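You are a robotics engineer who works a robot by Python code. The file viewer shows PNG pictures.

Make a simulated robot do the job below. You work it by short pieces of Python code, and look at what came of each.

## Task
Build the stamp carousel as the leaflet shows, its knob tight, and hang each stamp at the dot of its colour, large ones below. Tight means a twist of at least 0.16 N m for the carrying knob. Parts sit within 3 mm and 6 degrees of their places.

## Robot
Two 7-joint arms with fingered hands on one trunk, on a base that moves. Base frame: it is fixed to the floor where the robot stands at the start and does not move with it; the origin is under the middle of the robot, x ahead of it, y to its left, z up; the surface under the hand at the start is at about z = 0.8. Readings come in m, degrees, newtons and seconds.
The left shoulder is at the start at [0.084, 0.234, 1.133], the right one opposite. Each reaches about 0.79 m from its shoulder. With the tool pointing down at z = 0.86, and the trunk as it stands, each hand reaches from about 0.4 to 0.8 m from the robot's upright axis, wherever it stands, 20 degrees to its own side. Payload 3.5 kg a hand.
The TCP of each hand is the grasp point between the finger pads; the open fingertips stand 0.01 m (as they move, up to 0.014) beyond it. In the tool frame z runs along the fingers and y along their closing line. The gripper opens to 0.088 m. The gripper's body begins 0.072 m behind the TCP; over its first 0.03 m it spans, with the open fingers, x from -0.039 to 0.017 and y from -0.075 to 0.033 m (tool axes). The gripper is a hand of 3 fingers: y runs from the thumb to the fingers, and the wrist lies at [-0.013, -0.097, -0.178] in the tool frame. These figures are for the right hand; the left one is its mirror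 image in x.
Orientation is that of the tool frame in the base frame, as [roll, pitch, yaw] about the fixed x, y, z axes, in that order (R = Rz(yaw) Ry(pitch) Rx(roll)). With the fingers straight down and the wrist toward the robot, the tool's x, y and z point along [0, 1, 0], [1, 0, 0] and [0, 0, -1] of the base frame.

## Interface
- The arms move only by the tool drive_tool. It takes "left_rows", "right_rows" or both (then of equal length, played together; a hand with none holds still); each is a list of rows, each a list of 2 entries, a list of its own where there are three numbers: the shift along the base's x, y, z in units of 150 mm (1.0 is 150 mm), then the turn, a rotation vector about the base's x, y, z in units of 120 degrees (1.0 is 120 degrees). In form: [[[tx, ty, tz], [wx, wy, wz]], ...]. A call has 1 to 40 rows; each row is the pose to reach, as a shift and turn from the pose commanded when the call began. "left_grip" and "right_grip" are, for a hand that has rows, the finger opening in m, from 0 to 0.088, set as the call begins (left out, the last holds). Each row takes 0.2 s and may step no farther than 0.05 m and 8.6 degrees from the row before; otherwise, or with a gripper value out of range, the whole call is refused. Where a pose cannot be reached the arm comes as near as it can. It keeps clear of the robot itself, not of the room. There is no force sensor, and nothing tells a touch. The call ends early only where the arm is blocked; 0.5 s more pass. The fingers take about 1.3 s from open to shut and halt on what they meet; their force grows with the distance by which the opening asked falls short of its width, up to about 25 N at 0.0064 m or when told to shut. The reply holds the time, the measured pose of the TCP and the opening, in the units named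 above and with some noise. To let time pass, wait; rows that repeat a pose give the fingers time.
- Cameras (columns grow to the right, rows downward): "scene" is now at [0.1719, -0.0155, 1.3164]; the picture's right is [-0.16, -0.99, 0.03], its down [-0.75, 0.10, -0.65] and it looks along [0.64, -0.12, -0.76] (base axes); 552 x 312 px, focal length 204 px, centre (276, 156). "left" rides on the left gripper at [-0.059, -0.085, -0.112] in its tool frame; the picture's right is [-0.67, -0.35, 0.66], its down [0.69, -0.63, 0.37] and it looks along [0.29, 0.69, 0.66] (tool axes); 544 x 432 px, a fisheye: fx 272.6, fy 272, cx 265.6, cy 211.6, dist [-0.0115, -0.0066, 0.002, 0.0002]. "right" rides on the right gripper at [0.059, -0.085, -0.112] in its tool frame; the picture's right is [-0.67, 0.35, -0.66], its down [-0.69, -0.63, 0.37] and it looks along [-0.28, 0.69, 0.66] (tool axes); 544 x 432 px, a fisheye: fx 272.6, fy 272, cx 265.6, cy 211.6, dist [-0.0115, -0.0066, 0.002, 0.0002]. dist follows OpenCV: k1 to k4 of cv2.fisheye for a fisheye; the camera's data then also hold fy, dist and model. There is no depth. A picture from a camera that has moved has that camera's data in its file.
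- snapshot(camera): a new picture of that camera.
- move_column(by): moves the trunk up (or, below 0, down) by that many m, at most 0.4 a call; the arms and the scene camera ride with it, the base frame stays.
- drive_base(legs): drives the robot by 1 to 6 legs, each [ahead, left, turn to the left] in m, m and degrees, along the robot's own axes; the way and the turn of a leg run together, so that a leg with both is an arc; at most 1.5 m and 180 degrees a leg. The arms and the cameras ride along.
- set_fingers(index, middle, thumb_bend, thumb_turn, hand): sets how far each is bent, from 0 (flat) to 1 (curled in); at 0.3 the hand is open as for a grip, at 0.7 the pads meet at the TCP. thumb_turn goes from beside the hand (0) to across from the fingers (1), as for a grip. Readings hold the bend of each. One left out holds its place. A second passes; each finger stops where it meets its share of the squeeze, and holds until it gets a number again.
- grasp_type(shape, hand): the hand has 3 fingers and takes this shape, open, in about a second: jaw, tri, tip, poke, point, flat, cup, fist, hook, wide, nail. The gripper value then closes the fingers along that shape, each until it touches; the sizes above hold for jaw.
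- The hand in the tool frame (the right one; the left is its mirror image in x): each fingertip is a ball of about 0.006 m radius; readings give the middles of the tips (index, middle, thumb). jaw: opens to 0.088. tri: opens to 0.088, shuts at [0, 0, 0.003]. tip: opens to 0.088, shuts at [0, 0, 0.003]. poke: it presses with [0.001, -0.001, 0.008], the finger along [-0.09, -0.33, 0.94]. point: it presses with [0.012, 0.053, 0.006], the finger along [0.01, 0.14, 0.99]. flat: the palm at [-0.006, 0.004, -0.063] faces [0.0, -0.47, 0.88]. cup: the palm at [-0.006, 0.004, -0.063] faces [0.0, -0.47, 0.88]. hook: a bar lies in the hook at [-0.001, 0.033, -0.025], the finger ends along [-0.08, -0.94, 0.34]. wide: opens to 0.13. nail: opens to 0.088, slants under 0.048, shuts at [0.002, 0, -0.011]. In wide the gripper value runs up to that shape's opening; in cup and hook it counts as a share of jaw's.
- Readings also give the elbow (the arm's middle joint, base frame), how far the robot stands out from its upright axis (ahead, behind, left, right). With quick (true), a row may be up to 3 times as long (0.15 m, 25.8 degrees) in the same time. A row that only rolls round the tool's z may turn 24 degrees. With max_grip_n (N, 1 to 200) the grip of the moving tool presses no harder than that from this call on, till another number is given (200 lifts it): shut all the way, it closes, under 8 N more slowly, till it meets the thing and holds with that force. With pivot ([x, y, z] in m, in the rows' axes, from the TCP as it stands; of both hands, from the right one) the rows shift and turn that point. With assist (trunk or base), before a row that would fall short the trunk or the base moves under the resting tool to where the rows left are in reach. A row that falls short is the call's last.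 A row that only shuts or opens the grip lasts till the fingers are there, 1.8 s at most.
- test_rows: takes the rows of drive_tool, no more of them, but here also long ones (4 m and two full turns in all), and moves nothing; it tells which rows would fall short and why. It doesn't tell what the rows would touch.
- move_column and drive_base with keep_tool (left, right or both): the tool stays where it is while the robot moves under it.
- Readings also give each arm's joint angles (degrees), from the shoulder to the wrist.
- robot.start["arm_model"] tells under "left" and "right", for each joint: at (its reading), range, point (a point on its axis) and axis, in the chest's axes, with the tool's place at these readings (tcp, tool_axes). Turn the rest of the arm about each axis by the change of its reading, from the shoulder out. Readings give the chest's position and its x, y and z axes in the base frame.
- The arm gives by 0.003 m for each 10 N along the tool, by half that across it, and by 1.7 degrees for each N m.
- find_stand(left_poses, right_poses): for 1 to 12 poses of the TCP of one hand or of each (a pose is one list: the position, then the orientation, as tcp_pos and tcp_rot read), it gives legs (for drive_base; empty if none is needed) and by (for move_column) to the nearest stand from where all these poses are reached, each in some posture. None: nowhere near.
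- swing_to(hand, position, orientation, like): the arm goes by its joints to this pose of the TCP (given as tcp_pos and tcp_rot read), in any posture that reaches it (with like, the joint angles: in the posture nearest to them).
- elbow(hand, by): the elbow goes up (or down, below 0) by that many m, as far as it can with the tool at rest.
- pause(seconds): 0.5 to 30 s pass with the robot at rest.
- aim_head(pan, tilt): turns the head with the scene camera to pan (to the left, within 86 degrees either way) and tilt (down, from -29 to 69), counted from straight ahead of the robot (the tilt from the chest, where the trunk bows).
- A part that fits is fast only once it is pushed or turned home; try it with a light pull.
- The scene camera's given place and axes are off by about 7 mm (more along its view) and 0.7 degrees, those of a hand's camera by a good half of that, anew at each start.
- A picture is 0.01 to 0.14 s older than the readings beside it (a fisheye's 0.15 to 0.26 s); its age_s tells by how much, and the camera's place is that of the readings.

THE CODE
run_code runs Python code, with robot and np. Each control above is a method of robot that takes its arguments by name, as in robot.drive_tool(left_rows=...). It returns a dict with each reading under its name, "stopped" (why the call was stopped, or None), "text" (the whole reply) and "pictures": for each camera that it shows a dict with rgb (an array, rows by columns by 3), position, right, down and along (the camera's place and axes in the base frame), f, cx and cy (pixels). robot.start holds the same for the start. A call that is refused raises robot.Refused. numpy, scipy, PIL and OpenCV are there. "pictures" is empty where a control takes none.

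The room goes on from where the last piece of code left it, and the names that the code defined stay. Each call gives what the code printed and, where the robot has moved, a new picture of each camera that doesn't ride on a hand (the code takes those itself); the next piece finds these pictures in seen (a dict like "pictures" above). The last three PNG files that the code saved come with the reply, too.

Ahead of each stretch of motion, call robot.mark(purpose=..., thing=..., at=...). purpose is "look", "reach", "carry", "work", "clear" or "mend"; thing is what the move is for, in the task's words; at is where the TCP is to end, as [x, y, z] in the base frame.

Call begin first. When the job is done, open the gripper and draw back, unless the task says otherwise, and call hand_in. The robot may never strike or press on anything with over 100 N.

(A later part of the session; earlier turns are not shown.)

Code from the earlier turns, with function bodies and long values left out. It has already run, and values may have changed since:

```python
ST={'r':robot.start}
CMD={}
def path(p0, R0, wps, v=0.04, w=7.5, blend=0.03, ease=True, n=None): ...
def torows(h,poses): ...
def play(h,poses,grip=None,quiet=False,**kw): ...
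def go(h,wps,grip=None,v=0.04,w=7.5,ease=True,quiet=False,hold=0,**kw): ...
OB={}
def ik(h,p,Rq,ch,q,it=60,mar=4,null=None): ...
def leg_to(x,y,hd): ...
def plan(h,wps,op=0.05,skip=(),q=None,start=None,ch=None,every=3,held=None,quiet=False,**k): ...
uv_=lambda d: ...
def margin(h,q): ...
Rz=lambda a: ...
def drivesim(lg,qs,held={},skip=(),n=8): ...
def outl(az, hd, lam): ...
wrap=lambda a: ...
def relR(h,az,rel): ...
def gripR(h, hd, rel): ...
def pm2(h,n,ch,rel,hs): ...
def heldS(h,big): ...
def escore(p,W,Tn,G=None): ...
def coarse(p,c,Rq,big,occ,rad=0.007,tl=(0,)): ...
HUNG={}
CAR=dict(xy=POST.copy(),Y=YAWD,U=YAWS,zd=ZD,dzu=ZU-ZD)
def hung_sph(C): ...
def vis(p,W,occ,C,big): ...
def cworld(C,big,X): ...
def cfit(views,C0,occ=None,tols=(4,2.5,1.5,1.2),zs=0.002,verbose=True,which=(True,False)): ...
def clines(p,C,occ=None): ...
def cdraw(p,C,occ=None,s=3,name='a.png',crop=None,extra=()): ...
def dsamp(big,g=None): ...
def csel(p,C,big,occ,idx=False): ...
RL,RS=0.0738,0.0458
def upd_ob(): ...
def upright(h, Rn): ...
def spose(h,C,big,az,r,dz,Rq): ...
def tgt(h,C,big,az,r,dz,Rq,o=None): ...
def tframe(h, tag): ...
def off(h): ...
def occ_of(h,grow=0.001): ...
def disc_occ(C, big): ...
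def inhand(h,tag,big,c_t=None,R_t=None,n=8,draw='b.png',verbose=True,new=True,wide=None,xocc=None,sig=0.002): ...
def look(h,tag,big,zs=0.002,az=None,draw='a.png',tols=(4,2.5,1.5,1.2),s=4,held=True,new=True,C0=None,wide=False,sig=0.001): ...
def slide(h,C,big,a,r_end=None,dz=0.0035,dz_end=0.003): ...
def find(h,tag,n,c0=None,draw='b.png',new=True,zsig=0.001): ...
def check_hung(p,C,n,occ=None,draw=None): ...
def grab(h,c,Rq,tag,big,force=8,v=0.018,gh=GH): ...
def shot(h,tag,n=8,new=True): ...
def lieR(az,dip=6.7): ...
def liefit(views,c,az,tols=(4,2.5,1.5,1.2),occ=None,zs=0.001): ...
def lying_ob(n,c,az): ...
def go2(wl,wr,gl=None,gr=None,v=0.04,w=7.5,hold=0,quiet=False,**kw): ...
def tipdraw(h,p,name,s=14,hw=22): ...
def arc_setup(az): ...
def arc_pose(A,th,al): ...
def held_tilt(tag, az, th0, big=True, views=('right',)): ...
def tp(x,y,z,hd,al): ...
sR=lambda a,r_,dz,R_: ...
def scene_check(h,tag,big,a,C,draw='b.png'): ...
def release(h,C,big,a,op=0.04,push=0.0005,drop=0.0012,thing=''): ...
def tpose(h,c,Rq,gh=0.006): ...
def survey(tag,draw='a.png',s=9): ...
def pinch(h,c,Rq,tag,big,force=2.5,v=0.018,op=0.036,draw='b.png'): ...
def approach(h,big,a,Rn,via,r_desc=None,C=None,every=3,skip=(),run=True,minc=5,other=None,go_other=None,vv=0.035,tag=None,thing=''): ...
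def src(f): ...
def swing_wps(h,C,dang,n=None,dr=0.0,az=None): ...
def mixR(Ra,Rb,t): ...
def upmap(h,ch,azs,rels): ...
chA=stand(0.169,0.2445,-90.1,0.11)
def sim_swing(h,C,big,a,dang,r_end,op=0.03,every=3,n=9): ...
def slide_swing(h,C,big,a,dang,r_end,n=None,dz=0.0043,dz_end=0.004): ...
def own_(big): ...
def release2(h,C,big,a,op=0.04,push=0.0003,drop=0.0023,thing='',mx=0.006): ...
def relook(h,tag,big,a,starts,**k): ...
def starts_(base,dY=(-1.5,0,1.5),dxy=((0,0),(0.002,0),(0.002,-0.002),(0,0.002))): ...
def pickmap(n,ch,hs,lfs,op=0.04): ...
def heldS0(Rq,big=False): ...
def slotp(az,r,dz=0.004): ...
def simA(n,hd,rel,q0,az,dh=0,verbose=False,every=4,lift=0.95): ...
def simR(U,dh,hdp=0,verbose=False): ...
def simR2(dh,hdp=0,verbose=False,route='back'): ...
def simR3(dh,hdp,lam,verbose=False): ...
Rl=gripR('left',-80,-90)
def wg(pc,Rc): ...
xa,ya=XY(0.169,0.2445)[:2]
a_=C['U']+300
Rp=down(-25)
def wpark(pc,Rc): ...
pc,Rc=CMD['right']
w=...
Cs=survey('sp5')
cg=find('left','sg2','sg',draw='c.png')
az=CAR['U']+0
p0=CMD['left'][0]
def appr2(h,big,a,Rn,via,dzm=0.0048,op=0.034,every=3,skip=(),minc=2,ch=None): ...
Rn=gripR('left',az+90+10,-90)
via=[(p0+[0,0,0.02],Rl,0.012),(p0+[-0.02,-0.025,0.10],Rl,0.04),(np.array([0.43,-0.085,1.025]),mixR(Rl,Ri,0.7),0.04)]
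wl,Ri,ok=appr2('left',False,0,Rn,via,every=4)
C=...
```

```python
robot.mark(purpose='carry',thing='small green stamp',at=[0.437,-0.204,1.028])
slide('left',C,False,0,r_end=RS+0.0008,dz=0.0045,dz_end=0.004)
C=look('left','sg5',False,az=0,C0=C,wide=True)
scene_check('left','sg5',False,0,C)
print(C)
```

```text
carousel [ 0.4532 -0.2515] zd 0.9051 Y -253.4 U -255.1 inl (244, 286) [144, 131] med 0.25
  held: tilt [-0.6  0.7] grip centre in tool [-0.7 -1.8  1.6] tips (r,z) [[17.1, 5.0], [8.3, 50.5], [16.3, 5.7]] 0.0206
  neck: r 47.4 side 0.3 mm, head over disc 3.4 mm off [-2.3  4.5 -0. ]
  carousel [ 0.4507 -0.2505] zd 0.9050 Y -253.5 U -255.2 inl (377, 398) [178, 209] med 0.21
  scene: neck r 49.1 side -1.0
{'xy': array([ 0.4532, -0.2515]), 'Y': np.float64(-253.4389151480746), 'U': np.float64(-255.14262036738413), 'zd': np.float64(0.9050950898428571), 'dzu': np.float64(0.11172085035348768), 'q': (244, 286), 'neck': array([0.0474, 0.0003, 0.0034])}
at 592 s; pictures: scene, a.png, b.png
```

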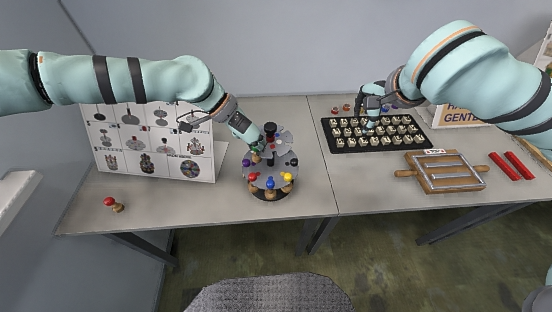

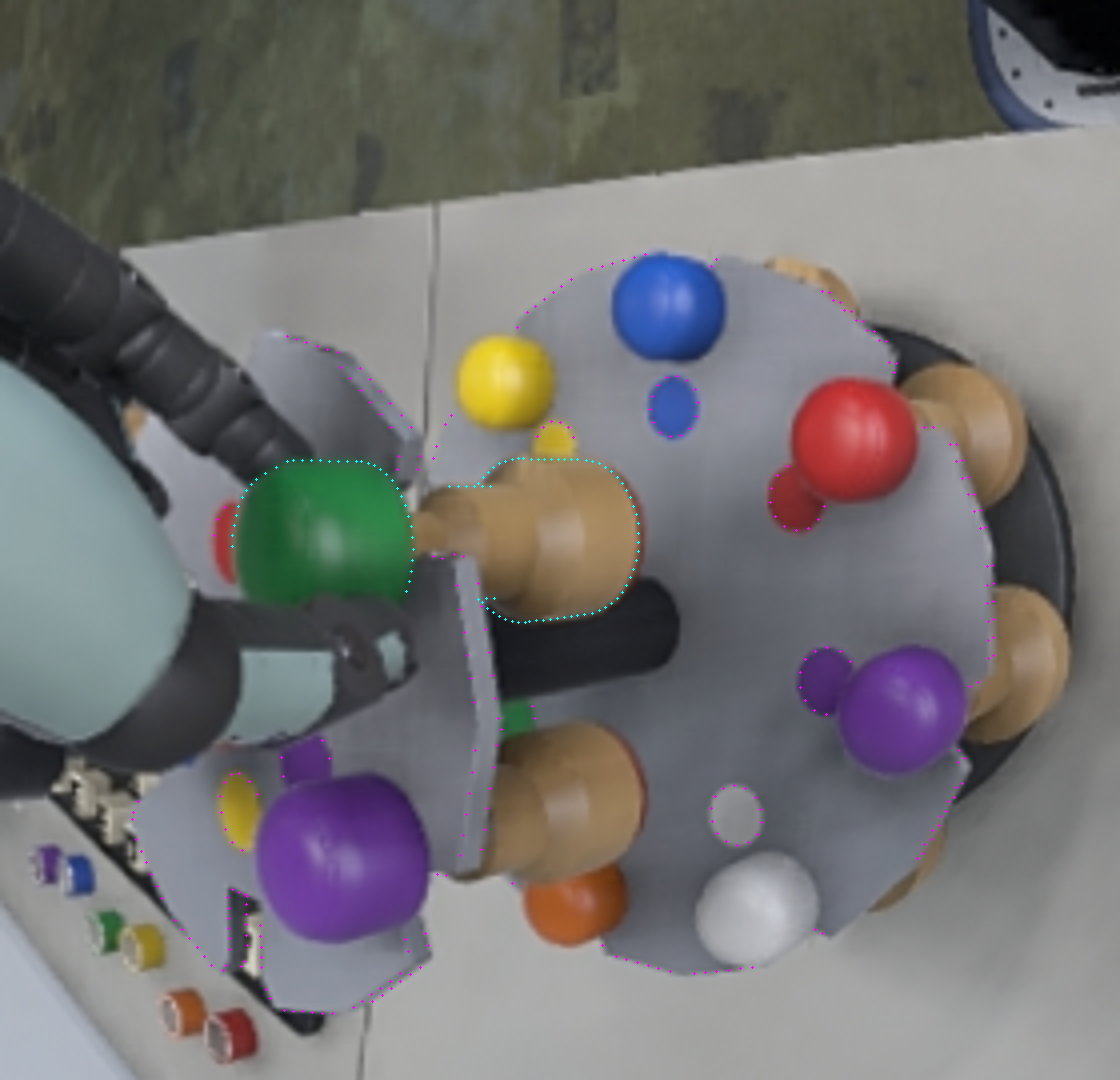

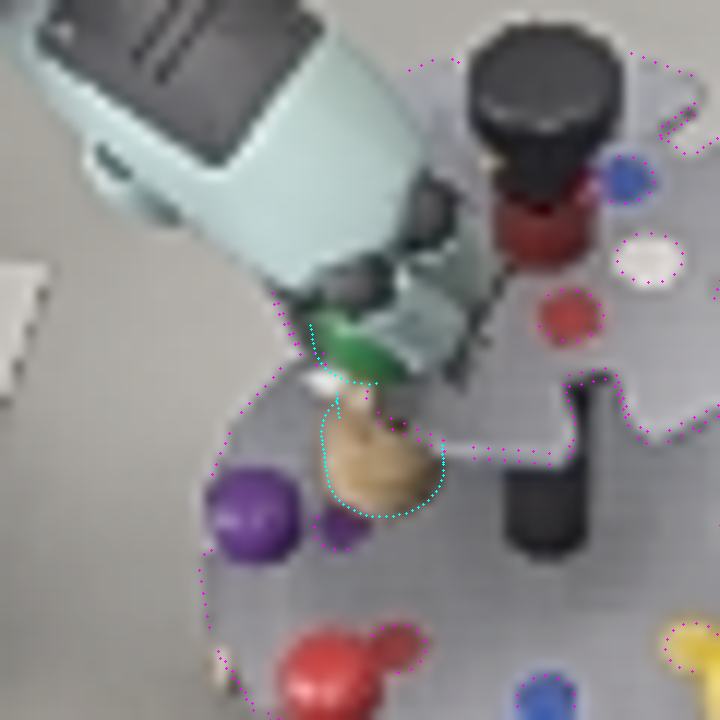

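```python
a_=C['U']
Rl=gripR('left',-25,-90)
pl=tpose('left',[*OB['sr'][0],0.849],Rl)[0]+[0,0,0.036]
def wq(pc,Rc): return [(pc+0.030*uv_(a_)+[0,0,0.016],Rc,0.02),(np.array([0.44,-0.085,1.035]),mixR(Rc,Rl,0.2),0.04),(np.array([0.50,0.05,0.98]),mixR(Rc,Rl,0.65),0.05),(pl+[-0.02,-0.03,0.03],Rl,0.02),(pl,Rl)]
q_,worst,fail=plan('left',wq(*CMD['left'])+[(pl-[0,0,0.036],Rl)],op=0.036,skip=('sr','d_on'),every=4); print(worst,fail)
if worst[0]>10 and not fail:
    C['neck']=np.array([0.048,0,0.0034])
    release2('left',C,False,0,op=0.035,drop=0.0022,thing='small green stamp')
    HUNG['sg']=(False,0); upd_ob()
    robot.mark(purpose='reach',thing='small red stamp',at=[float(x) for x in pl])
    go('left',wq(*CMD['left']),v=0.04,hold=2)
    Cs=survey('sg6')
    cs=find('left','sr1','sr',draw='c.png')
```

```text
0 [ 0.432 -0.185  1.037]  [ 94  53 -91 102 145 -51 -77] elbz 1.29 [(32, 'hsp', 2), (37, 'knob', 1)] arm (79, 'knob', 13) body 198
4 [ 0.433 -0.14   1.041]  [ 97  63 -96 113 137 -41 -69] elbz 1.31 [(67, 'hsp', 1), (73, 'knob', 1)] arm (119, 'knob', 13) body 191
8 [ 0.438 -0.1    1.036]  [ 101   71 -105  123  125  -29  -57] elbz 1.33 [(90, 'hsp', 1), (101, 'fsp', 1)] arm (124, 'wall', 24) body 179
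12 [ 0.448 -0.068  1.028]  [ 109   75 -118  128  104  -18  -36] elbz 1.35 [(112, 'hsp', 4), (114, 'wall', 24)] arm (114, 'wall', 24) body 161
16 [ 0.46  -0.04   1.017]  [ 107   80 -119  132   71  -20    1] elbz 1.34 [(96, 'wall', 24), (129, 'hsp', 4)] arm (96, 'wall', 24) body 150
20 [ 0.472 -0.013  1.006]  [  97   85 -111  136   56  -29   23] elbz 1.32 [(75, 'wall', 24), (150, 'leaf', 1)] arm (75, 'wall', 24) body 142
24 [0.484 0.015 0.994]  [  90   89 -107  138   47  -37   40] elbz 1.31 [(62, 'wall', 24), (147, 'leaf', 1)] arm (62, 'wall', 24) body 138
28 [0.497 0.042 0.983]  [  84   91 -104  139   41  -45   55] elbz 1.30 [(55, 'wall', 24), (145, 'leaf', 1)] arm (55, 'wall', 24) body 137
32 [0.513 0.075 0.969]  [  80   92 -104  138   38  -52   67] elbz 1.29 [(50, 'wall', 24), (141, 'leaf', 1)] arm (50, 'wall', 24) body 147
36 [0.532 0.109 0.954]  [  77   93 -104  135   36  -57   77] elbz 1.29 [(47, 'wall', 24), (138, 'leaf', 1)] arm (47, 'wall', 24) body 163
40 [0.551 0.144 0.939]  [  74   93 -104  131   37  -61   86] elbz 1.28 [(45, 'wall', 24), (129, 'table', 0)] arm (45, 'wall', 24) body 186
44 [0.57  0.178 0.924]  [  72   92 -104  126   40  -65   94] elbz 1.27 [(45, 'wall', 24), (114, 'table', 0)] arm (45, 'wall', 24) body 214
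48 [0.591 0.212 0.886]  [  67   90 -105  117   32  -56   95] elbz 1.26 [(44, 'wall', 24), (76, 'table', 0)] arm (44, 'wall', 24) body 248
50 [0.591 0.212 0.857]  [  64   86 -105  113   27  -56   99] elbz 1.24 [(46, 'table', 0), (48, 'wall', 24)] arm (48, 'wall', 24) body 249
(32, 'hsp', 2) False
left t 599.7 [0.5921, 0.2109, 0.8923] [-179.8, -22.1, 64.9] open 0.0341 J [68.0, 92.1, -104.2, 118.6, 33.9, -56.8, 93.0] elb [0.3826, 0.3877, 1.2679]
  err mm [ 0.7 -0.8 -0.5] deg 0.21
  carousel [ 0.4514 -0.251 ] zd 0.9036 Y -253.2 U -255.4 inl (405, 435) [182, 242] med 0.18
  hung Lk r 73.2 side 0.7 dz -0.0
  hung Lp r 74.3 side 0.1 dz -0.0
  hung Lr r 73.2 side -1.6 dz -0.0
  hung Lb r 74.6 side -0.4 dz -0.0
  hung Ly r 74.1 side -0.3 dz -0.0
  hung sp r 45.1 side 1.0 dz -0.0
  hung sg r 46.3 side -0.2 dz -0.0
  stamp [0.5915 0.2123 0.8486] tilt [-0.  0.] n 152 inl 147 med 0.18
  off [-1.9 -0.6  0.9]
at 600 s; pictures: scene, a.png, c.png
```

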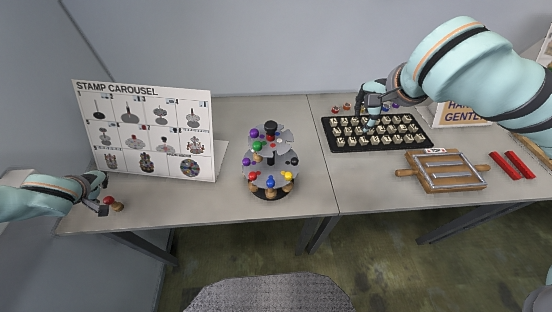

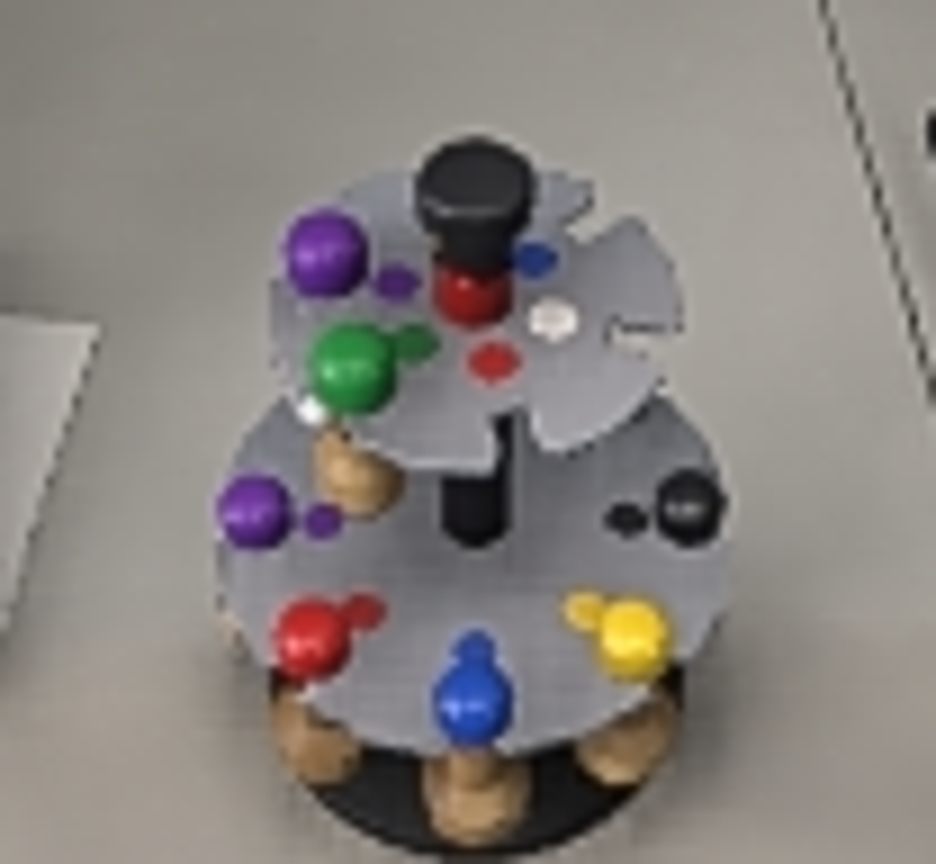

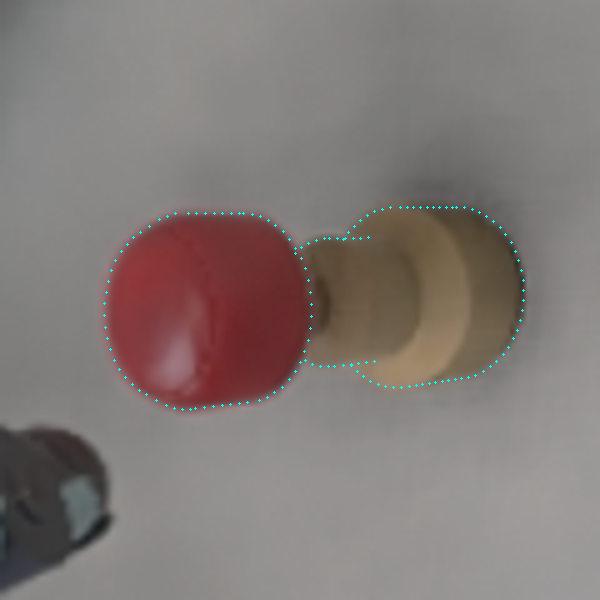

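```python
CAR.update(Y=Cs['Y'],U=Cs['U']); upd_ob()
robot.mark(purpose='reach',thing='small red stamp',at=[float(cs[0]),float(cs[1]),0.858])
pinch('left',cs+[0,0,0.001],Rl,'sr2',False)
OB.pop('sr')
def simA2(n,hd,rel,q0,U,a,dh=0,hung=(),verbose=False,every=4,lam=None):
    sv=(dict(CAR),dict(HUNG),dict(OB))
    try:
        CAR['U']=U; CAR['Y']=U+1.5
        for k,aa in hung: HUNG[k]=(False,aa); OB.pop(k,None)
        upd_ob(); az=(U+a)%360
        lam_=lam if lam is not None else (22 if rel<0 else 14)
        G=lambda h_:outl(h_+(90 if rel>0 else -90),h_,lam_)
        Rq=G(hd); X=tpose('left',[*OB[n][0],0.849],Rq)[0]
        q,ok_=ik('left',X,Rq,chA,np.array(q0,float))
        hE=wrap(az+180+rel+dh+140)-140
        w=[(X+[0,0,0.05],Rq,0.02),(np.array([0.90,-0.05,0.96]),G(min(hd,10)),0.05),(np.array([0.80,-0.2,1.05]),G(-40),0.05),(np.array([0.66,-0.265,1.09]),G(-60 if hE>-120 else -90),0.05)]
        if az<280: w+=[(slotp(290,0.11,0.06),G((hE-60)/2),0.03)]+([(slotp(az+35,0.10,0.05),G(hE),0.03)] if az<245 else [])
        else: w+=[(slotp(az+15,0.12,0.04),G(hE+15),0.03)]
        w+=[(slotp(az,0.09,0.01),G(hE),0.02),(slotp(az,0.074),G(hE)),(slotp(az,RS),G(hE))]
        q2,worst,fail=plan('left',w[:-2],op=0.02,skip=(n,'table'),q=q,start=(X,Rq),ch=chA,held=heldS0(Rq),every=every,quiet=not verbose)
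        q3,w3,f3=plan('left',w[-2:],op=0.034,skip=(n,'d_on'),q=q2,start=w[-3][:2],ch=chA,quiet=True)
        print(n,'az',round(az),'dh',dh,'hE',round(hE),worst,fail,'|',np.round(q3).astype(int),w3,f3,'margin %.0f'%margin('left',q3))
    finally:
        CAR.clear(); CAR.update(sv[0]); HUNG.clear(); HUNG.update(sv[1]); OB.clear(); OB.update(sv[2])
for U in (55,62,70):
    for dh in (0,8): simA2('sw',50,-90,[42,96,-123,65,139,-66,124],U,120,dh,hung=[('sr',60)])
    for dh in (-5,-12,-20): simA2('sb',-10,-90,[42,92,-136,58,105,-17,84],U,180,dh,hung=[('sr',60),('sw',120)])
    for dh in (-5,0,5): simA2('sy',10,90,[50,98,-110,84,61,-42,165],U,240,dh,hung=[('sr',60),('sw',120),('sb',180)])
```

```text
held: tilt [-1.   0.4] grip centre in tool [ 0.5 -2.1  2.2] tips (r,z) [[16.2, 5.4], [10.5, 48.7], [18.1, 6.6]] 0.0218
  tips from the grip centre (tool axes) [[0.1, 16.2, 0.3], [-0.2, -18.1, -0.2]]
sw az 175 dh 0 hE -95 (9, 'd_on', 32) False | [  93   52  -92  134   90 -118  131] (8, 'hsr', 2) False margin 10
sw az 175 dh 8 hE -87 (9, 'd_on', 32) False | [  97   49  -95  131   97 -121  141] (11, 'hsr', 2) False margin 13
sb az 235 dh -5 hE -40 (15, 'back', 6) False | [ 109   39 -109  103  128 -119  163] (7, 'hsw', 2) False margin 9
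sb az 235 dh -12 hE -47 (15, 'back', 6) False | [ 108   40 -107  106  122 -118  159] (5, 'hsw', 2) False margin 13
sb az 235 dh -20 hE -55 (15, 'back', 6) False | [ 107   42 -106  110  116 -117  155] (4, 'hsw', 2) False margin 17
sy az 295 dh -5 hE -160 (13, 'leaf', 15) False | [ 69  74 -70  99 142 -67 -20] (4, 'hsb', 0) False margin 22
sy az 295 dh 0 hE -155 (13, 'leaf', 15) False | [ 68  76 -70 102 139 -62 -16] (5, 'hsb', 0) False margin 25
sy az 295 dh 5 hE -150 (13, 'leaf', 15) False | [ 68  77 -70 104 135 -58 -11] (6, 'hsb', 0) False margin 29
sw az 182 dh 0 hE -88 (12, 'd_on', 32) False | [  96   50  -94  130   95 -120  138] (8, 'hsr', 2) False margin 14
sw az 182 dh 8 hE -80 (12, 'd_on', 32) False | [  99   47  -96  127  102 -122  147] (11, 'hsr', 2) False margin 17
sb az 242 dh -5 hE -33 (15, 'back', 6) False | [ 109   38 -110   99  132 -119  166] (7, 'hsw', 2) False margin 6
sb az 242 dh -12 hE -40 (15, 'back', 6) False | [ 109   40 -109  102  127 -119  162] (5, 'hsw', 2) False margin 10
sb az 242 dh -20 hE -48 (15, 'back', 6) False | [ 107   41 -107  106  121 -118  158] (4, 'hsw', 2) False margin 14
sy az 302 dh -5 hE -153 (13, 'leaf', 15) False | [ 68  77 -70 103 138 -60 -16] (4, 'hsb', 0) False margin 26
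sy az 302 dh 0 hE -148 (13, 'leaf', 15) False | [ 68  79 -71 105 134 -56 -10] (5, 'hsb', 0) False margin 30
sy az 302 dh 5 hE -143 (13, 'leaf', 15) False | [ 68  80 -71 108 129 -52  -5] (6, 'hsb', 0) False margin 35
sw az 190 dh 0 hE -80 (15, 'd_on', 32) False | [  98   47  -96  126  101 -122  145] (8, 'hsr', 2) False margin 18
sw az 190 dh 8 hE -72 (15, 'd_on', 32) False | [ 101   45  -98  122  108 -123  152] (11, 'hsr', 2) False margin 20
sb az 250 dh -5 hE -25 (15, 'back', 6) False | [ 110   37 -112   95  138 -120  169] (7, 'hsw', 2) False margin 3
sb az 250 dh -12 hE -32 (15, 'back', 6) False | [ 109   39 -110   98  132 -119  166] (5, 'hsw', 2) False margin 6
sb az 250 dh -20 hE -40 (15, 'back', 6) False | [ 108   41 -109  102  126 -119  162] (4, 'hsw', 2) False margin 10
sy az 310 dh -5 hE -145 (13, 'leaf', 15) False | [ 68  81 -72 108 132 -53  -8] (4, 'hsb', 0) False margin 32
sy az 310 dh 0 hE -140 (13, 'leaf', 15) False | [ 68  82 -72 110 127 -50  -2] (5, 'hsb', 0) False margin 34
sy az 310 dh 5 hE -135 (13, 'leaf', 15) False | [ 68  83 -72 113 121 -46   5] (6, 'hsb', 0) False margin 31
at 602 s; pictures: scene, b.png
```

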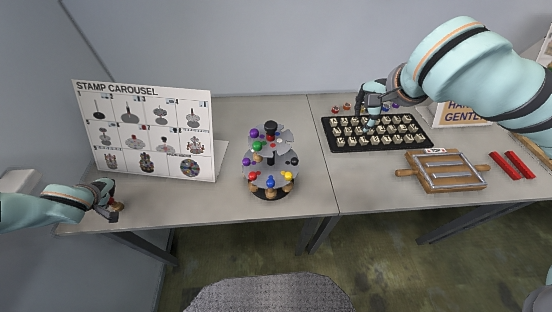

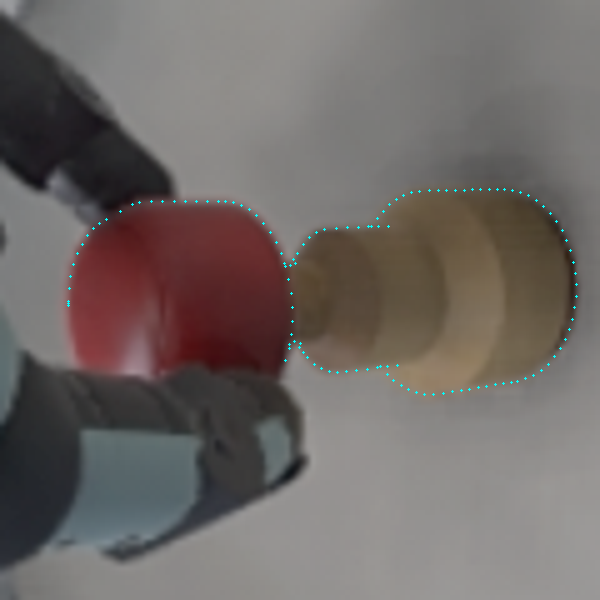

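```python
az=CAR['U']+60
Rn=gripR('left',az+90+8,-90); Ri=upright('left',Rn)
p0=CMD['left'][0]
via=[(p0+[0,0,0.02],Rl,0.012),(p0+[-0.025,-0.04,0.09],Rl,0.04),(np.array([0.45,-0.03,1.01]),mixR(Rl,Ri,0.85),0.06),(np.array([0.352,-0.17,1.035]),Rz(-6)*Ri,0.035)]
sv=CAR['xy'].copy(); CAR['xy']=sv+0.003*uv_(az)[:2]
wl,Ri,ok=appr2('left',False,60,Rn,via,every=3)
CAR['xy']=sv
if ok:
    robot.mark(purpose='carry',thing='small red stamp',at=[float(x) for x in wl[-1][0]])
    go('left',wl,v=0.032,w=6.5,hold=2)
    C=look('left','sr3',False,az=60,wide=True)
    print(C)
```

```text
0 [0.59 0.21 0.87]  [  64   89 -104  116   30  -57   97] elbz 1.25 [(8, 'table', 32), (44, 'wall', 24)] arm (44, 'wall', 24) body 246
3 [0.564 0.169 0.949]  [  75   94 -101  130   47  -70   93] elbz 1.28 [(43, 'wall', 24), (87, 'table', 32)] arm (43, 'wall', 24) body 204
6 [0.548 0.14  0.957]  [  76   94 -101  134   45  -68   88] elbz 1.28 [(44, 'wall', 24), (96, 'table', 32)] arm (44, 'wall', 24) body 179
9 [0.531 0.112 0.966]  [  77   93 -100  137   44  -66   82] elbz 1.28 [(47, 'wall', 24), (104, 'table', 32)] arm (47, 'wall', 24) body 158
12 [0.515 0.083 0.975]  [  79   91 -100  139   44  -64   77] elbz 1.29 [(50, 'wall', 24), (113, 'table', 32)] arm (50, 'wall', 24) body 139
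15 [0.499 0.055 0.984]  [ 81  89 -99 141  45 -61  70] elbz 1.29 [(55, 'wall', 24), (122, 'table', 32)] arm (55, 'wall', 24) body 124
18 [0.482 0.026 0.993]  [ 84  87 -99 142  47 -58  64] elbz 1.29 [(62, 'wall', 24), (131, 'table', 32)] arm (62, 'wall', 24) body 111
21 [ 0.466 -0.003  1.002]  [ 87  84 -99 142  50 -55  57] elbz 1.29 [(71, 'wall', 24), (140, 'table', 32)] arm (71, 'wall', 24) body 102
24 [ 0.448 -0.034  1.011]  [ 90  79 -99 142  53 -52  50] elbz 1.30 [(85, 'wall', 24), (119, 'd_on', 6)] arm (85, 'wall', 24) body 94
27 [ 0.396 -0.107  1.024]  [ 95  63 -96 140  58 -59  56] elbz 1.30 [(65, 'hsg', 4), (66, 'd_on', 4)] arm (126, 'hsg', 13) body 74
30 [ 0.353 -0.175  1.035]  [100  48 -93 134  64 -61  57] elbz 1.30 [(45, 'd_on', 1), (63, 'hsg', 1)] arm (120, 'hsg', 13) body 70
33 [ 0.358 -0.216  1.031]  [101  40 -92 125  66 -63  61] elbz 1.30 [(24, 'd_on', 1), (50, 'hLb', 32)] arm (102, 'knob', 13) body 88
35 [ 0.375 -0.232  1.028]  [101  39 -93 120  66 -61  58] elbz 1.30 [(6, 'd_on', 34), (40, 'fsg', 32)] arm (82, 'knob', 13) body 109
worst (6, 'd_on', 34) in slot (16, 'hsg', 2) [100.  40. -93. 115.  68. -57.  51.] False every row is in reach
left t 607.8 [0.3754, -0.2326, 1.0281] [-178.6, -21.8, -8.3] open 0.0198 J [102.3, 40.0, -92.3, 121.6, 67.4, -60.8, 58.2] elb [0.4624, 0.1078, 1.2998]
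  err mm [ 0.  -0.2 -0.3] deg 0.53
  carousel [ 0.4519 -0.2497] zd 0.9041 Y -253.4 U -255.3 inl (220, 240) [140, 89] med 0.21
  held: tilt [-0.1 -0.2] grip centre in tool [-0.  -2.5  1.8] tips (r,z) [[16.0, 3.0], [9.8, 50.5], [17.7, 6.3]] 0.0198
  neck: r 74.2 side 1.4 mm, head over disc 4.1 mm off [-3.5  1.6  0.8]
{'xy': array([ 0.4519, -0.2497]), 'Y': np.float64(-253.40694273638059), 'U': np.float64(-255.3095893987042), 'zd': np.float64(0.9041290793137394), 'dzu': np.float64(0.11172085035348768), 'q': (220, 240), 'neck': array([0.0742, 0.0014, 0.0041])}
at 608 s; pictures: scene, a.png
```

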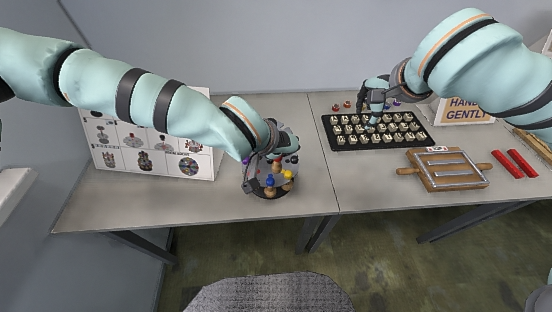

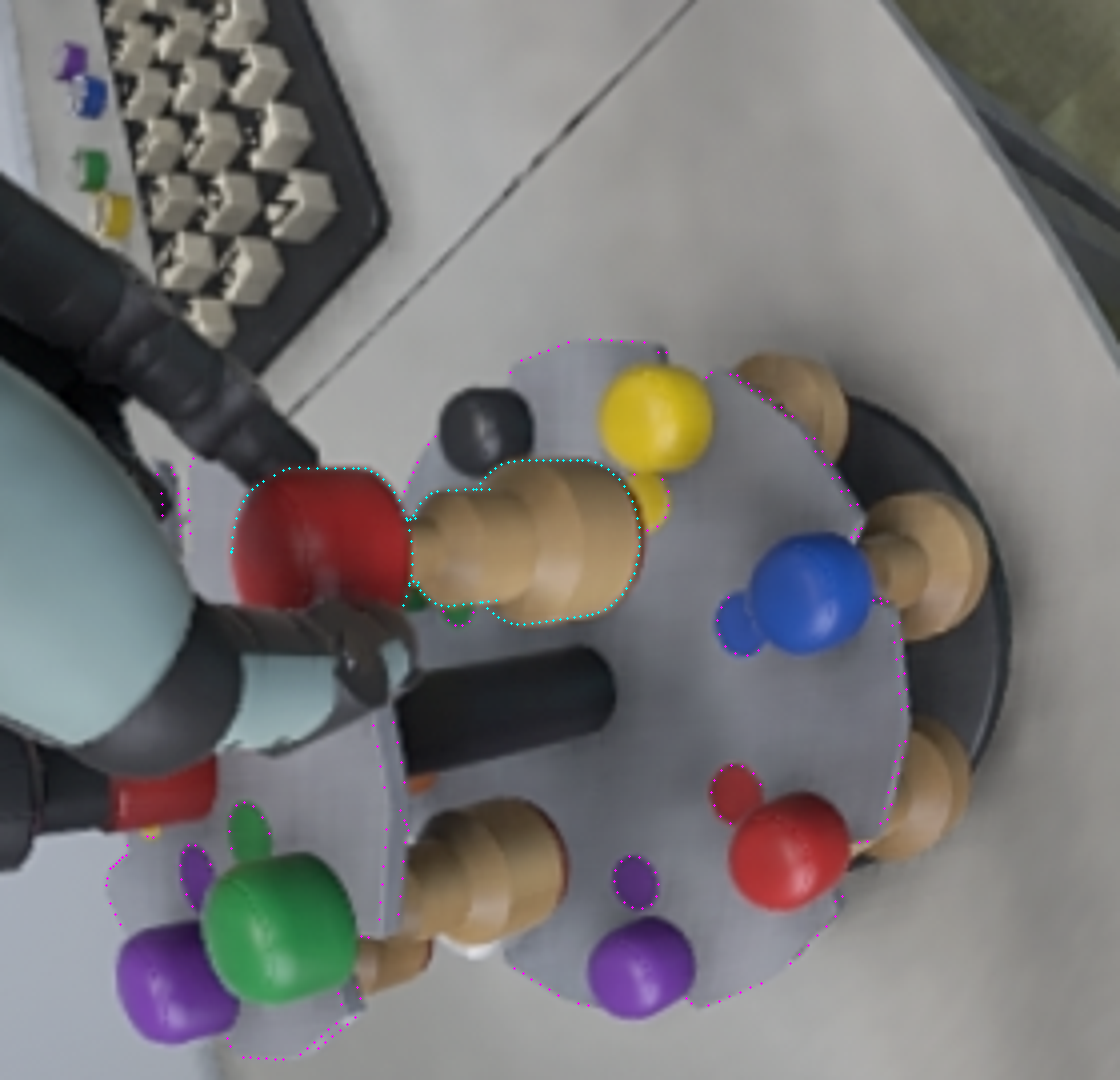

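```python
ps=slide_swing('left',C,False,60,-50,RS+0.003,dz=0.005,dz_end=0.0048)
q_,worst,fail=plan('left',ps,op=0.024,skip=own_(False),every=4); print(worst,fail)
t=robot.test_rows(left_rows=torows('left',ps))['text']; print(t[:60])
if worst[0]>8 and not fail and 'every row' in t:
    robot.mark(purpose='carry',thing='small red stamp',at=[float(x) for x in ps[4][0]])
    play('left',ps[:5],quiet=True)
    robot.mark(purpose='work',thing='discs, turned by the small red stamp',at=[float(x) for x in ps[-1][0]])
    play('left',ps[5:]+[ps[-1]]*2)
    C0=dict(C); C0['Y']=C['Y']-48; C0['U']=C['U']-48
    C=look('left','sr4',False,az=60,C0=C0,wide=True)
    print(C)
```

```text
0 [ 0.39  -0.235  1.029]  [102  40 -93 119  68 -59  55] elbz 1.30 [(33, 'knob', 1), (35, 'slL', 1)] arm (71, 'knob', 13) body 120
4 [ 0.403 -0.23   1.029]  [101  44 -93 117  71 -48  36] elbz 1.30 [(23, 'knob', 1), (25, 'slL', 1)] arm (62, 'knob', 13) body 140
8 [ 0.407 -0.221  1.029]  [102  48 -96 116  81 -36  11] elbz 1.30 [(23, 'knob', 1), (26, 'slL', 1)] arm (62, 'knob', 13) body 150
12 [ 0.413 -0.213  1.029]  [100  50 -96 113 103 -33 -23] elbz 1.30 [(24, 'knob', 1), (26, 'slL', 1)] arm (62, 'knob', 13) body 164
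16 [ 0.421 -0.207  1.029]  [ 94  51 -88 108 122 -42 -49] elbz 1.27 [(24, 'knob', 1), (26, 'slL', 1)] arm (62, 'knob', 13) body 181
18 [ 0.425 -0.205  1.029]  [ 91  51 -85 105 129 -49 -58] elbz 1.26 [(24, 'knob', 1), (26, 'slL', 1)] arm (62, 'knob', 13) body 190
(22, 'knob', 1) False
every row is in reach
left fingertips at the last pose, as n
left t 612.6 [0.4263, -0.2037, 1.0309] [-178.6, -21.9, -57.8] open 0.0198 J [91.6, 51.4, -84.2, 105.4, 129.6, -49.0, -56.9] elb [0.478, 0.1761, 1.2594]
  err mm [0.9 0.9 1.9] deg 0.37
  carousel [ 0.4547 -0.2515] zd 0.9045 Y -304.9 U -302.9 inl (231, 259) [147, 101] med 0.17
  held: tilt [ 0.3 -2.2] grip centre in tool [-0.4 -3.   1.2] tips (r,z) [[16.5, 2.8], [10.7, 49.7], [15.9, 4.9]] 0.0198
  neck: r 51.4 side -0.7 mm, head over disc 4.5 mm off [-3.9  2.9  1.2]
{'xy': array([ 0.4547, -0.2515]), 'Y': np.float64(-304.9068077798378), 'U': np.float64(-302.85256687180254), 'zd': np.float64(0.9044657694735649), 'dzu': np.float64(0.11172085035348768), 'q': (231, 259), 'neck': array([ 0.0514, -0.0007,  0.0045])}
at 613 s; pictures: scene, a.png
```

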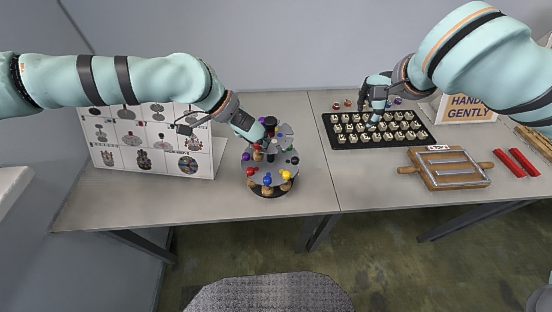

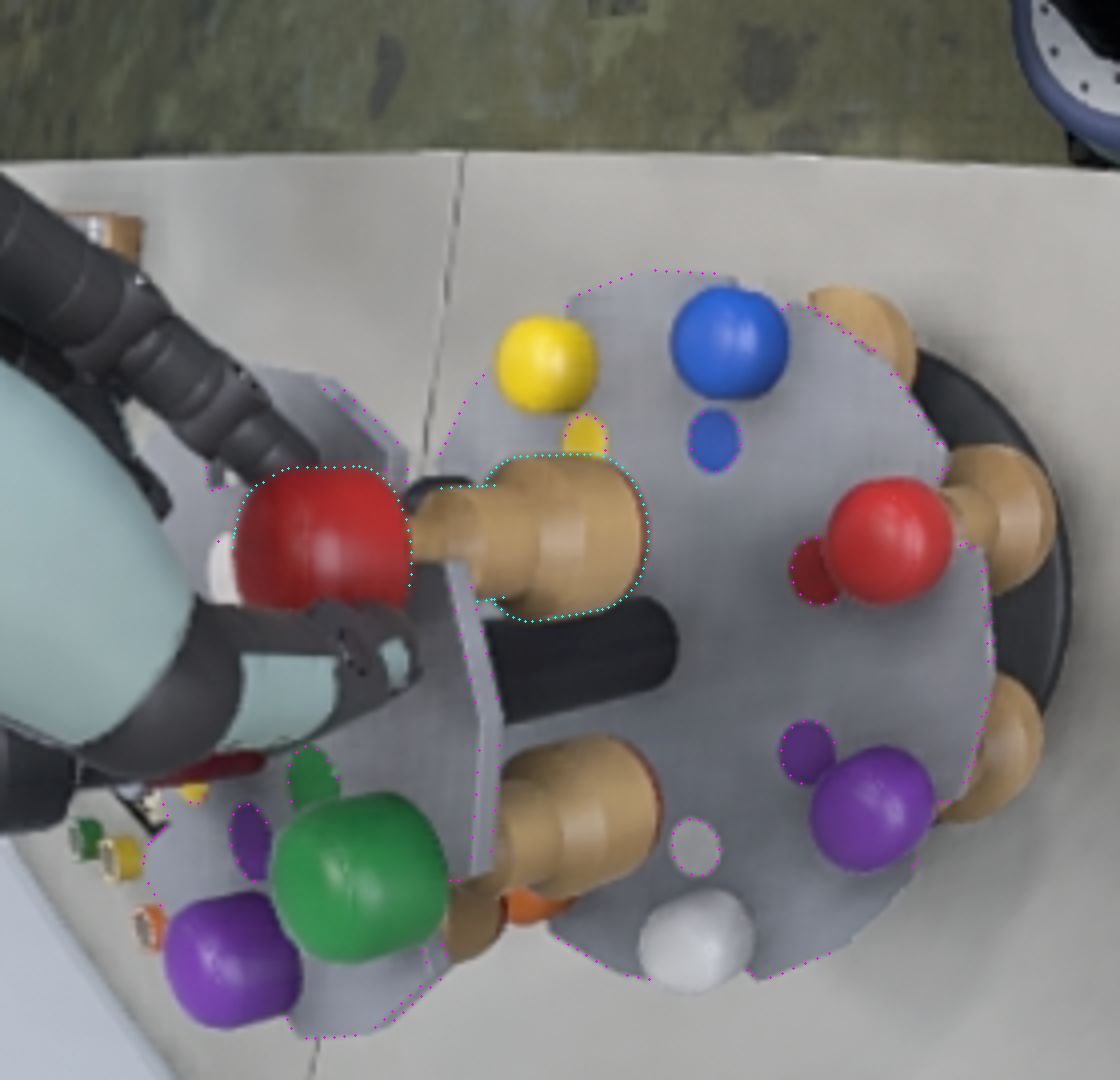

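```python
C0=dict(C); C0['Y']=C['Y']+45
CAR.update(Y=C0['Y'],U=C0['U']); upd_ob()
C=look('left','sr4',False,az=60,C0=C0,new=False,tols=(2,1.5,1.2))
scene_check('left','sr4',False,60,C)
```

```text
carousel [ 0.4547 -0.2515] zd 0.9045 Y -259.9 U -302.9 inl (232, 259) [146, 102] med 0.17
  held: tilt [ 0.4 -2.1] grip centre in tool [-0.6 -3.3  0.9] tips (r,z) [[16.7, 2.5], [10.5, 49.5], [15.7, 4.7]] 0.0198
  neck: r 51.6 side -0.9 mm, head over disc 4.7 mm off [-3.9  2.9  1.2]
  carousel [ 0.451  -0.2509] zd 0.9045 Y -260.4 U -303.1 inl (338, 364) [162, 191] med 0.18
  scene: neck r 52.1 side -0.7
at 613 s; pictures: a.png, b.png
```

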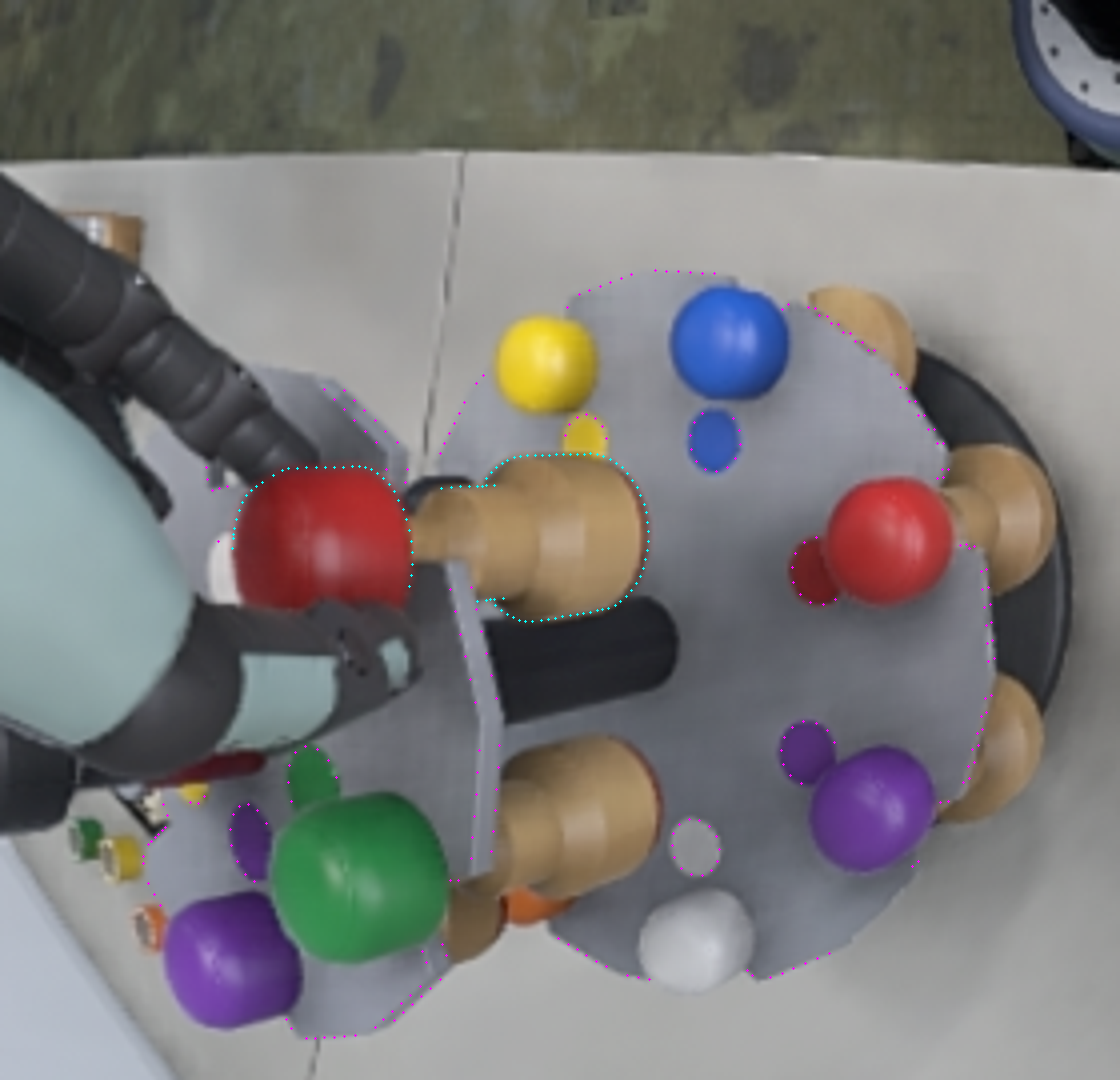

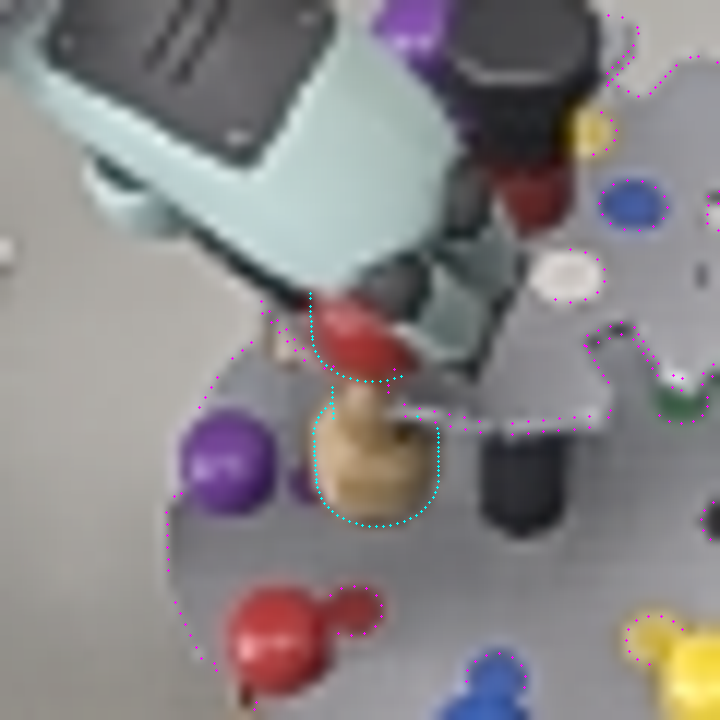

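```python
CAR.update(Y=-260.2,U=-303.0); upd_ob()
a_=CAR['U']+60
lgA=leg_to(xa,ya,-90.1); print(lgA)
def wd(pc,Rc,P,Rd): return [(pc+0.028*uv_(a_)+[0,0,0.018],Rc,0.02),(np.array([0.425,-0.12,1.11]),mixR(Rc,Rd,0.2),0.04),(np.array(P),Rd)]
for P,hd in (((0.53,-0.05,1.16),-50),((0.58,-0.02,1.17),-30),((0.6,0.03,1.17),-20)):
    Rd=gripR('left',hd,-90)
    q_,worst,fail=plan('left',wd(*CMD['left'],P,Rd),op=0.036,skip=('d_on',),quiet=True); print(P,hd,np.round(q_),worst,fail)
    drivesim(lgA,{'left':q_,'right':np.array(ST['r']['right_joint angles'])})
```

```text
[-0.025388824272349304, 0.2993684836111706, -64.8]
(0.53, -0.05, 1.16) -50 [ 126.   74. -105.  125.   95.  -75.   72.] (32, 'hsg', 2) False
0.00 [ 0.04 -0.01] [[(139, 'wall', 24), (163, 'leaf', 1)], [(159, 'd_on', 0), (176, 'knob', 0)]] leg 0.13 wall 0.41
0.12 [0.04 0.03] [[(137, 'wall', 24), (142, 'leaf', 1)], [(184, 'd_on', 0), (206, 'knob', 0)]] leg 0.16 wall 0.34
0.25 [0.04 0.07] [[(130, 'leaf', 1), (142, 'hsg', 0)], [(210, 'd_on', 0), (236, 'knob', 0)]] leg 0.19 wall 0.28
0.38 [0.05 0.1 ] [[(123, 'knob', 0), (129, 'hsg', 0)], [(237, 'd_on', 0), (265, 'knob', 0)]] leg 0.21 wall 0.22
0.50 [0.07 0.14] [[(103, 'knob', 0), (121, 'hsp', 0)], [(264, 'd_on', 0), (294, 'knob', 3)]] leg 0.23 wall 0.17
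0.62 [0.09 0.17] [[(91, 'knob', 0), (117, 'hsp', 0)], [(289, 'd_on', 0), (317, 'hLy', 0)]] leg 0.25 wall 0.13
0.75 [0.11 0.2 ] [[(87, 'knob', 0), (114, 'slL', 0)], [(314, 'd_on', 0), (336, 'hLy', 0)]] leg 0.25 wall 0.10
0.88 [0.14 0.22] [[(86, 'knob', 2), (113, 'slL', 2)], [(337, 'd_on', 0), (351, 'knob', 17)]] leg 0.20 wall 0.08
1.00 [0.17 0.24] [[(89, 'knob', 2), (115, 'slL', 2)], [(352, 'd_on', 17), (365, 'knob', 17)]] leg 0.14 wall 0.07
(0.58, -0.02, 1.17) -30 [ 128.   71. -110.  115.  100.  -85.   83.] (33, 'hsg', 2) False
0.00 [ 0.04 -0.01] [[(148, 'leaf', 0), (151, 'wall', 24)], [(159, 'd_on', 0), (176, 'knob', 0)]] leg 0.13 wall 0.41
0.12 [0.04 0.03] [[(124, 'leaf', 0), (150, 'wall', 24)], [(184, 'd_on', 0), (206, 'knob', 0)]] leg 0.16 wall 0.34
0.25 [0.04 0.07] [[(107, 'leaf', 0), (156, 'wall', 24)], [(210, 'd_on', 0), (236, 'knob', 0)]] leg 0.19 wall 0.28
0.38 [0.05 0.1 ] [[(103, 'leaf', 1), (170, 'wall', 24)], [(237, 'd_on', 0), (265, 'knob', 0)]] leg 0.21 wall 0.22
0.50 [0.07 0.14] [[(117, 'leaf', 1), (153, 'hsp', 0)], [(264, 'd_on', 0), (294, 'knob', 3)]] leg 0.23 wall 0.17
0.62 [0.09 0.17] [[(135, 'knob', 2), (138, 'leaf', 2)], [(289, 'd_on', 0), (317, 'hLy', 0)]] leg 0.25 wall 0.13
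0.75 [0.11 0.2 ] [[(121, 'knob', 2), (134, 'hsp', 2)], [(314, 'd_on', 0), (336, 'hLy', 0)]] leg 0.25 wall 0.10
0.88 [0.14 0.22] [[(114, 'knob', 2), (133, 'hsp', 2)], [(337, 'd_on', 0), (351, 'knob', 17)]] leg 0.20 wall 0.08
1.00 [0.17 0.24] [[(117, 'knob', 2), (141, 'slL', 2)], [(352, 'd_on', 17), (365, 'knob', 17)]] leg 0.14 wall 0.07
(0.6, 0.03, 1.17) -20 [ 128.   76. -112.  114.  102.  -90.   87.] (32, 'hsg', 2) False
0.00 [ 0.04 -0.01] [[(130, 'wall', 24), (158, 'leaf', 0)], [(159, 'd_on', 0), (176, 'knob', 0)]] leg 0.13 wall 0.41
0.12 [0.04 0.03] [[(127, 'leaf', 0), (127, 'wall', 24)], [(184, 'd_on', 0), (206, 'knob', 0)]] leg 0.16 wall 0.34
0.25 [0.04 0.07] [[(105, 'leaf', 0), (132, 'wall', 24)], [(210, 'd_on', 0), (236, 'knob', 0)]] leg 0.19 wall 0.28
0.38 [0.05 0.1 ] [[(93, 'leaf', 0), (145, 'wall', 24)], [(237, 'd_on', 0), (265, 'knob', 0)]] leg 0.21 wall 0.22
0.50 [0.07 0.14] [[(93, 'leaf', 0), (166, 'wall', 24)], [(264, 'd_on', 0), (294, 'knob', 3)]] leg 0.23 wall 0.17
0.62 [0.09 0.17] [[(106, 'leaf', 2), (169, 'hsp', 2)], [(289, 'd_on', 0), (317, 'hLy', 0)]] leg 0.25 wall 0.13
0.75 [0.11 0.2 ] [[(132, 'leaf', 2), (153, 'hsp', 2)], [(314, 'd_on', 0), (336, 'hLy', 0)]] leg 0.25 wall 0.10
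0.88 [0.14 0.22] [[(141, 'knob', 2), (145, 'hsp', 2)], [(337, 'd_on', 0), (351, 'knob', 17)]] leg 0.20 wall 0.08
1.00 [0.17 0.24] [[(137, 'knob', 2), (147, 'hsp', 2)], [(352, 'd_on', 17), (365, 'knob', 17)]] leg 0.14 wall 0.07
at 613 s; pictures: none, as the robot has not moved
```

```python
C['neck']=np.array([0.0518,0,0.0046]); C['U']=CAR['U']
release2('left',C,False,60,op=0.035,drop=0.0034,thing='small red stamp',mx=0.0065)
HUNG['sr']=(False,60); upd_ob()
Rd=gripR('left',-20,-90)
robot.mark(purpose='clear',thing='small red stamp',at=[0.6,0.03,1.17])
go('left',wd(*CMD['left'],(0.6,0.03,1.17),Rd),v=0.04,w=8.2,hold=1)
Cs=survey('sr6')
```

```text
left t 618.8 [0.6013, 0.0307, 1.1714] [-180.0, -21.9, 69.8] open 0.0354 J [126.9, 77.0, -110.2, 114.8, 102.0, -91.3, 87.4] elb [0.4027, 0.2836, 1.3914]
  err mm [1.3 0.7 1.4] deg 0.22
  carousel [ 0.4511 -0.2507] zd 0.9044 Y -259.8 U -303.4 inl (393, 419) [173, 235] med 0.18
  hung Lk r 73.4 side 0.5 dz -0.0
  hung Lp r 74.2 side 0.2 dz -0.0
  hung Lr r 73.3 side -1.8 dz -0.0
  hung Lb r 74.5 side -0.7 dz -0.0
  hung Ly r 73.9 side -0.3 dz -0.0
  hung sg r 46.5 side 0.9 dz -0.0
  hung sr r 45.9 side 0.3 dz -0.0
at 619 s; pictures: scene, a.png
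```

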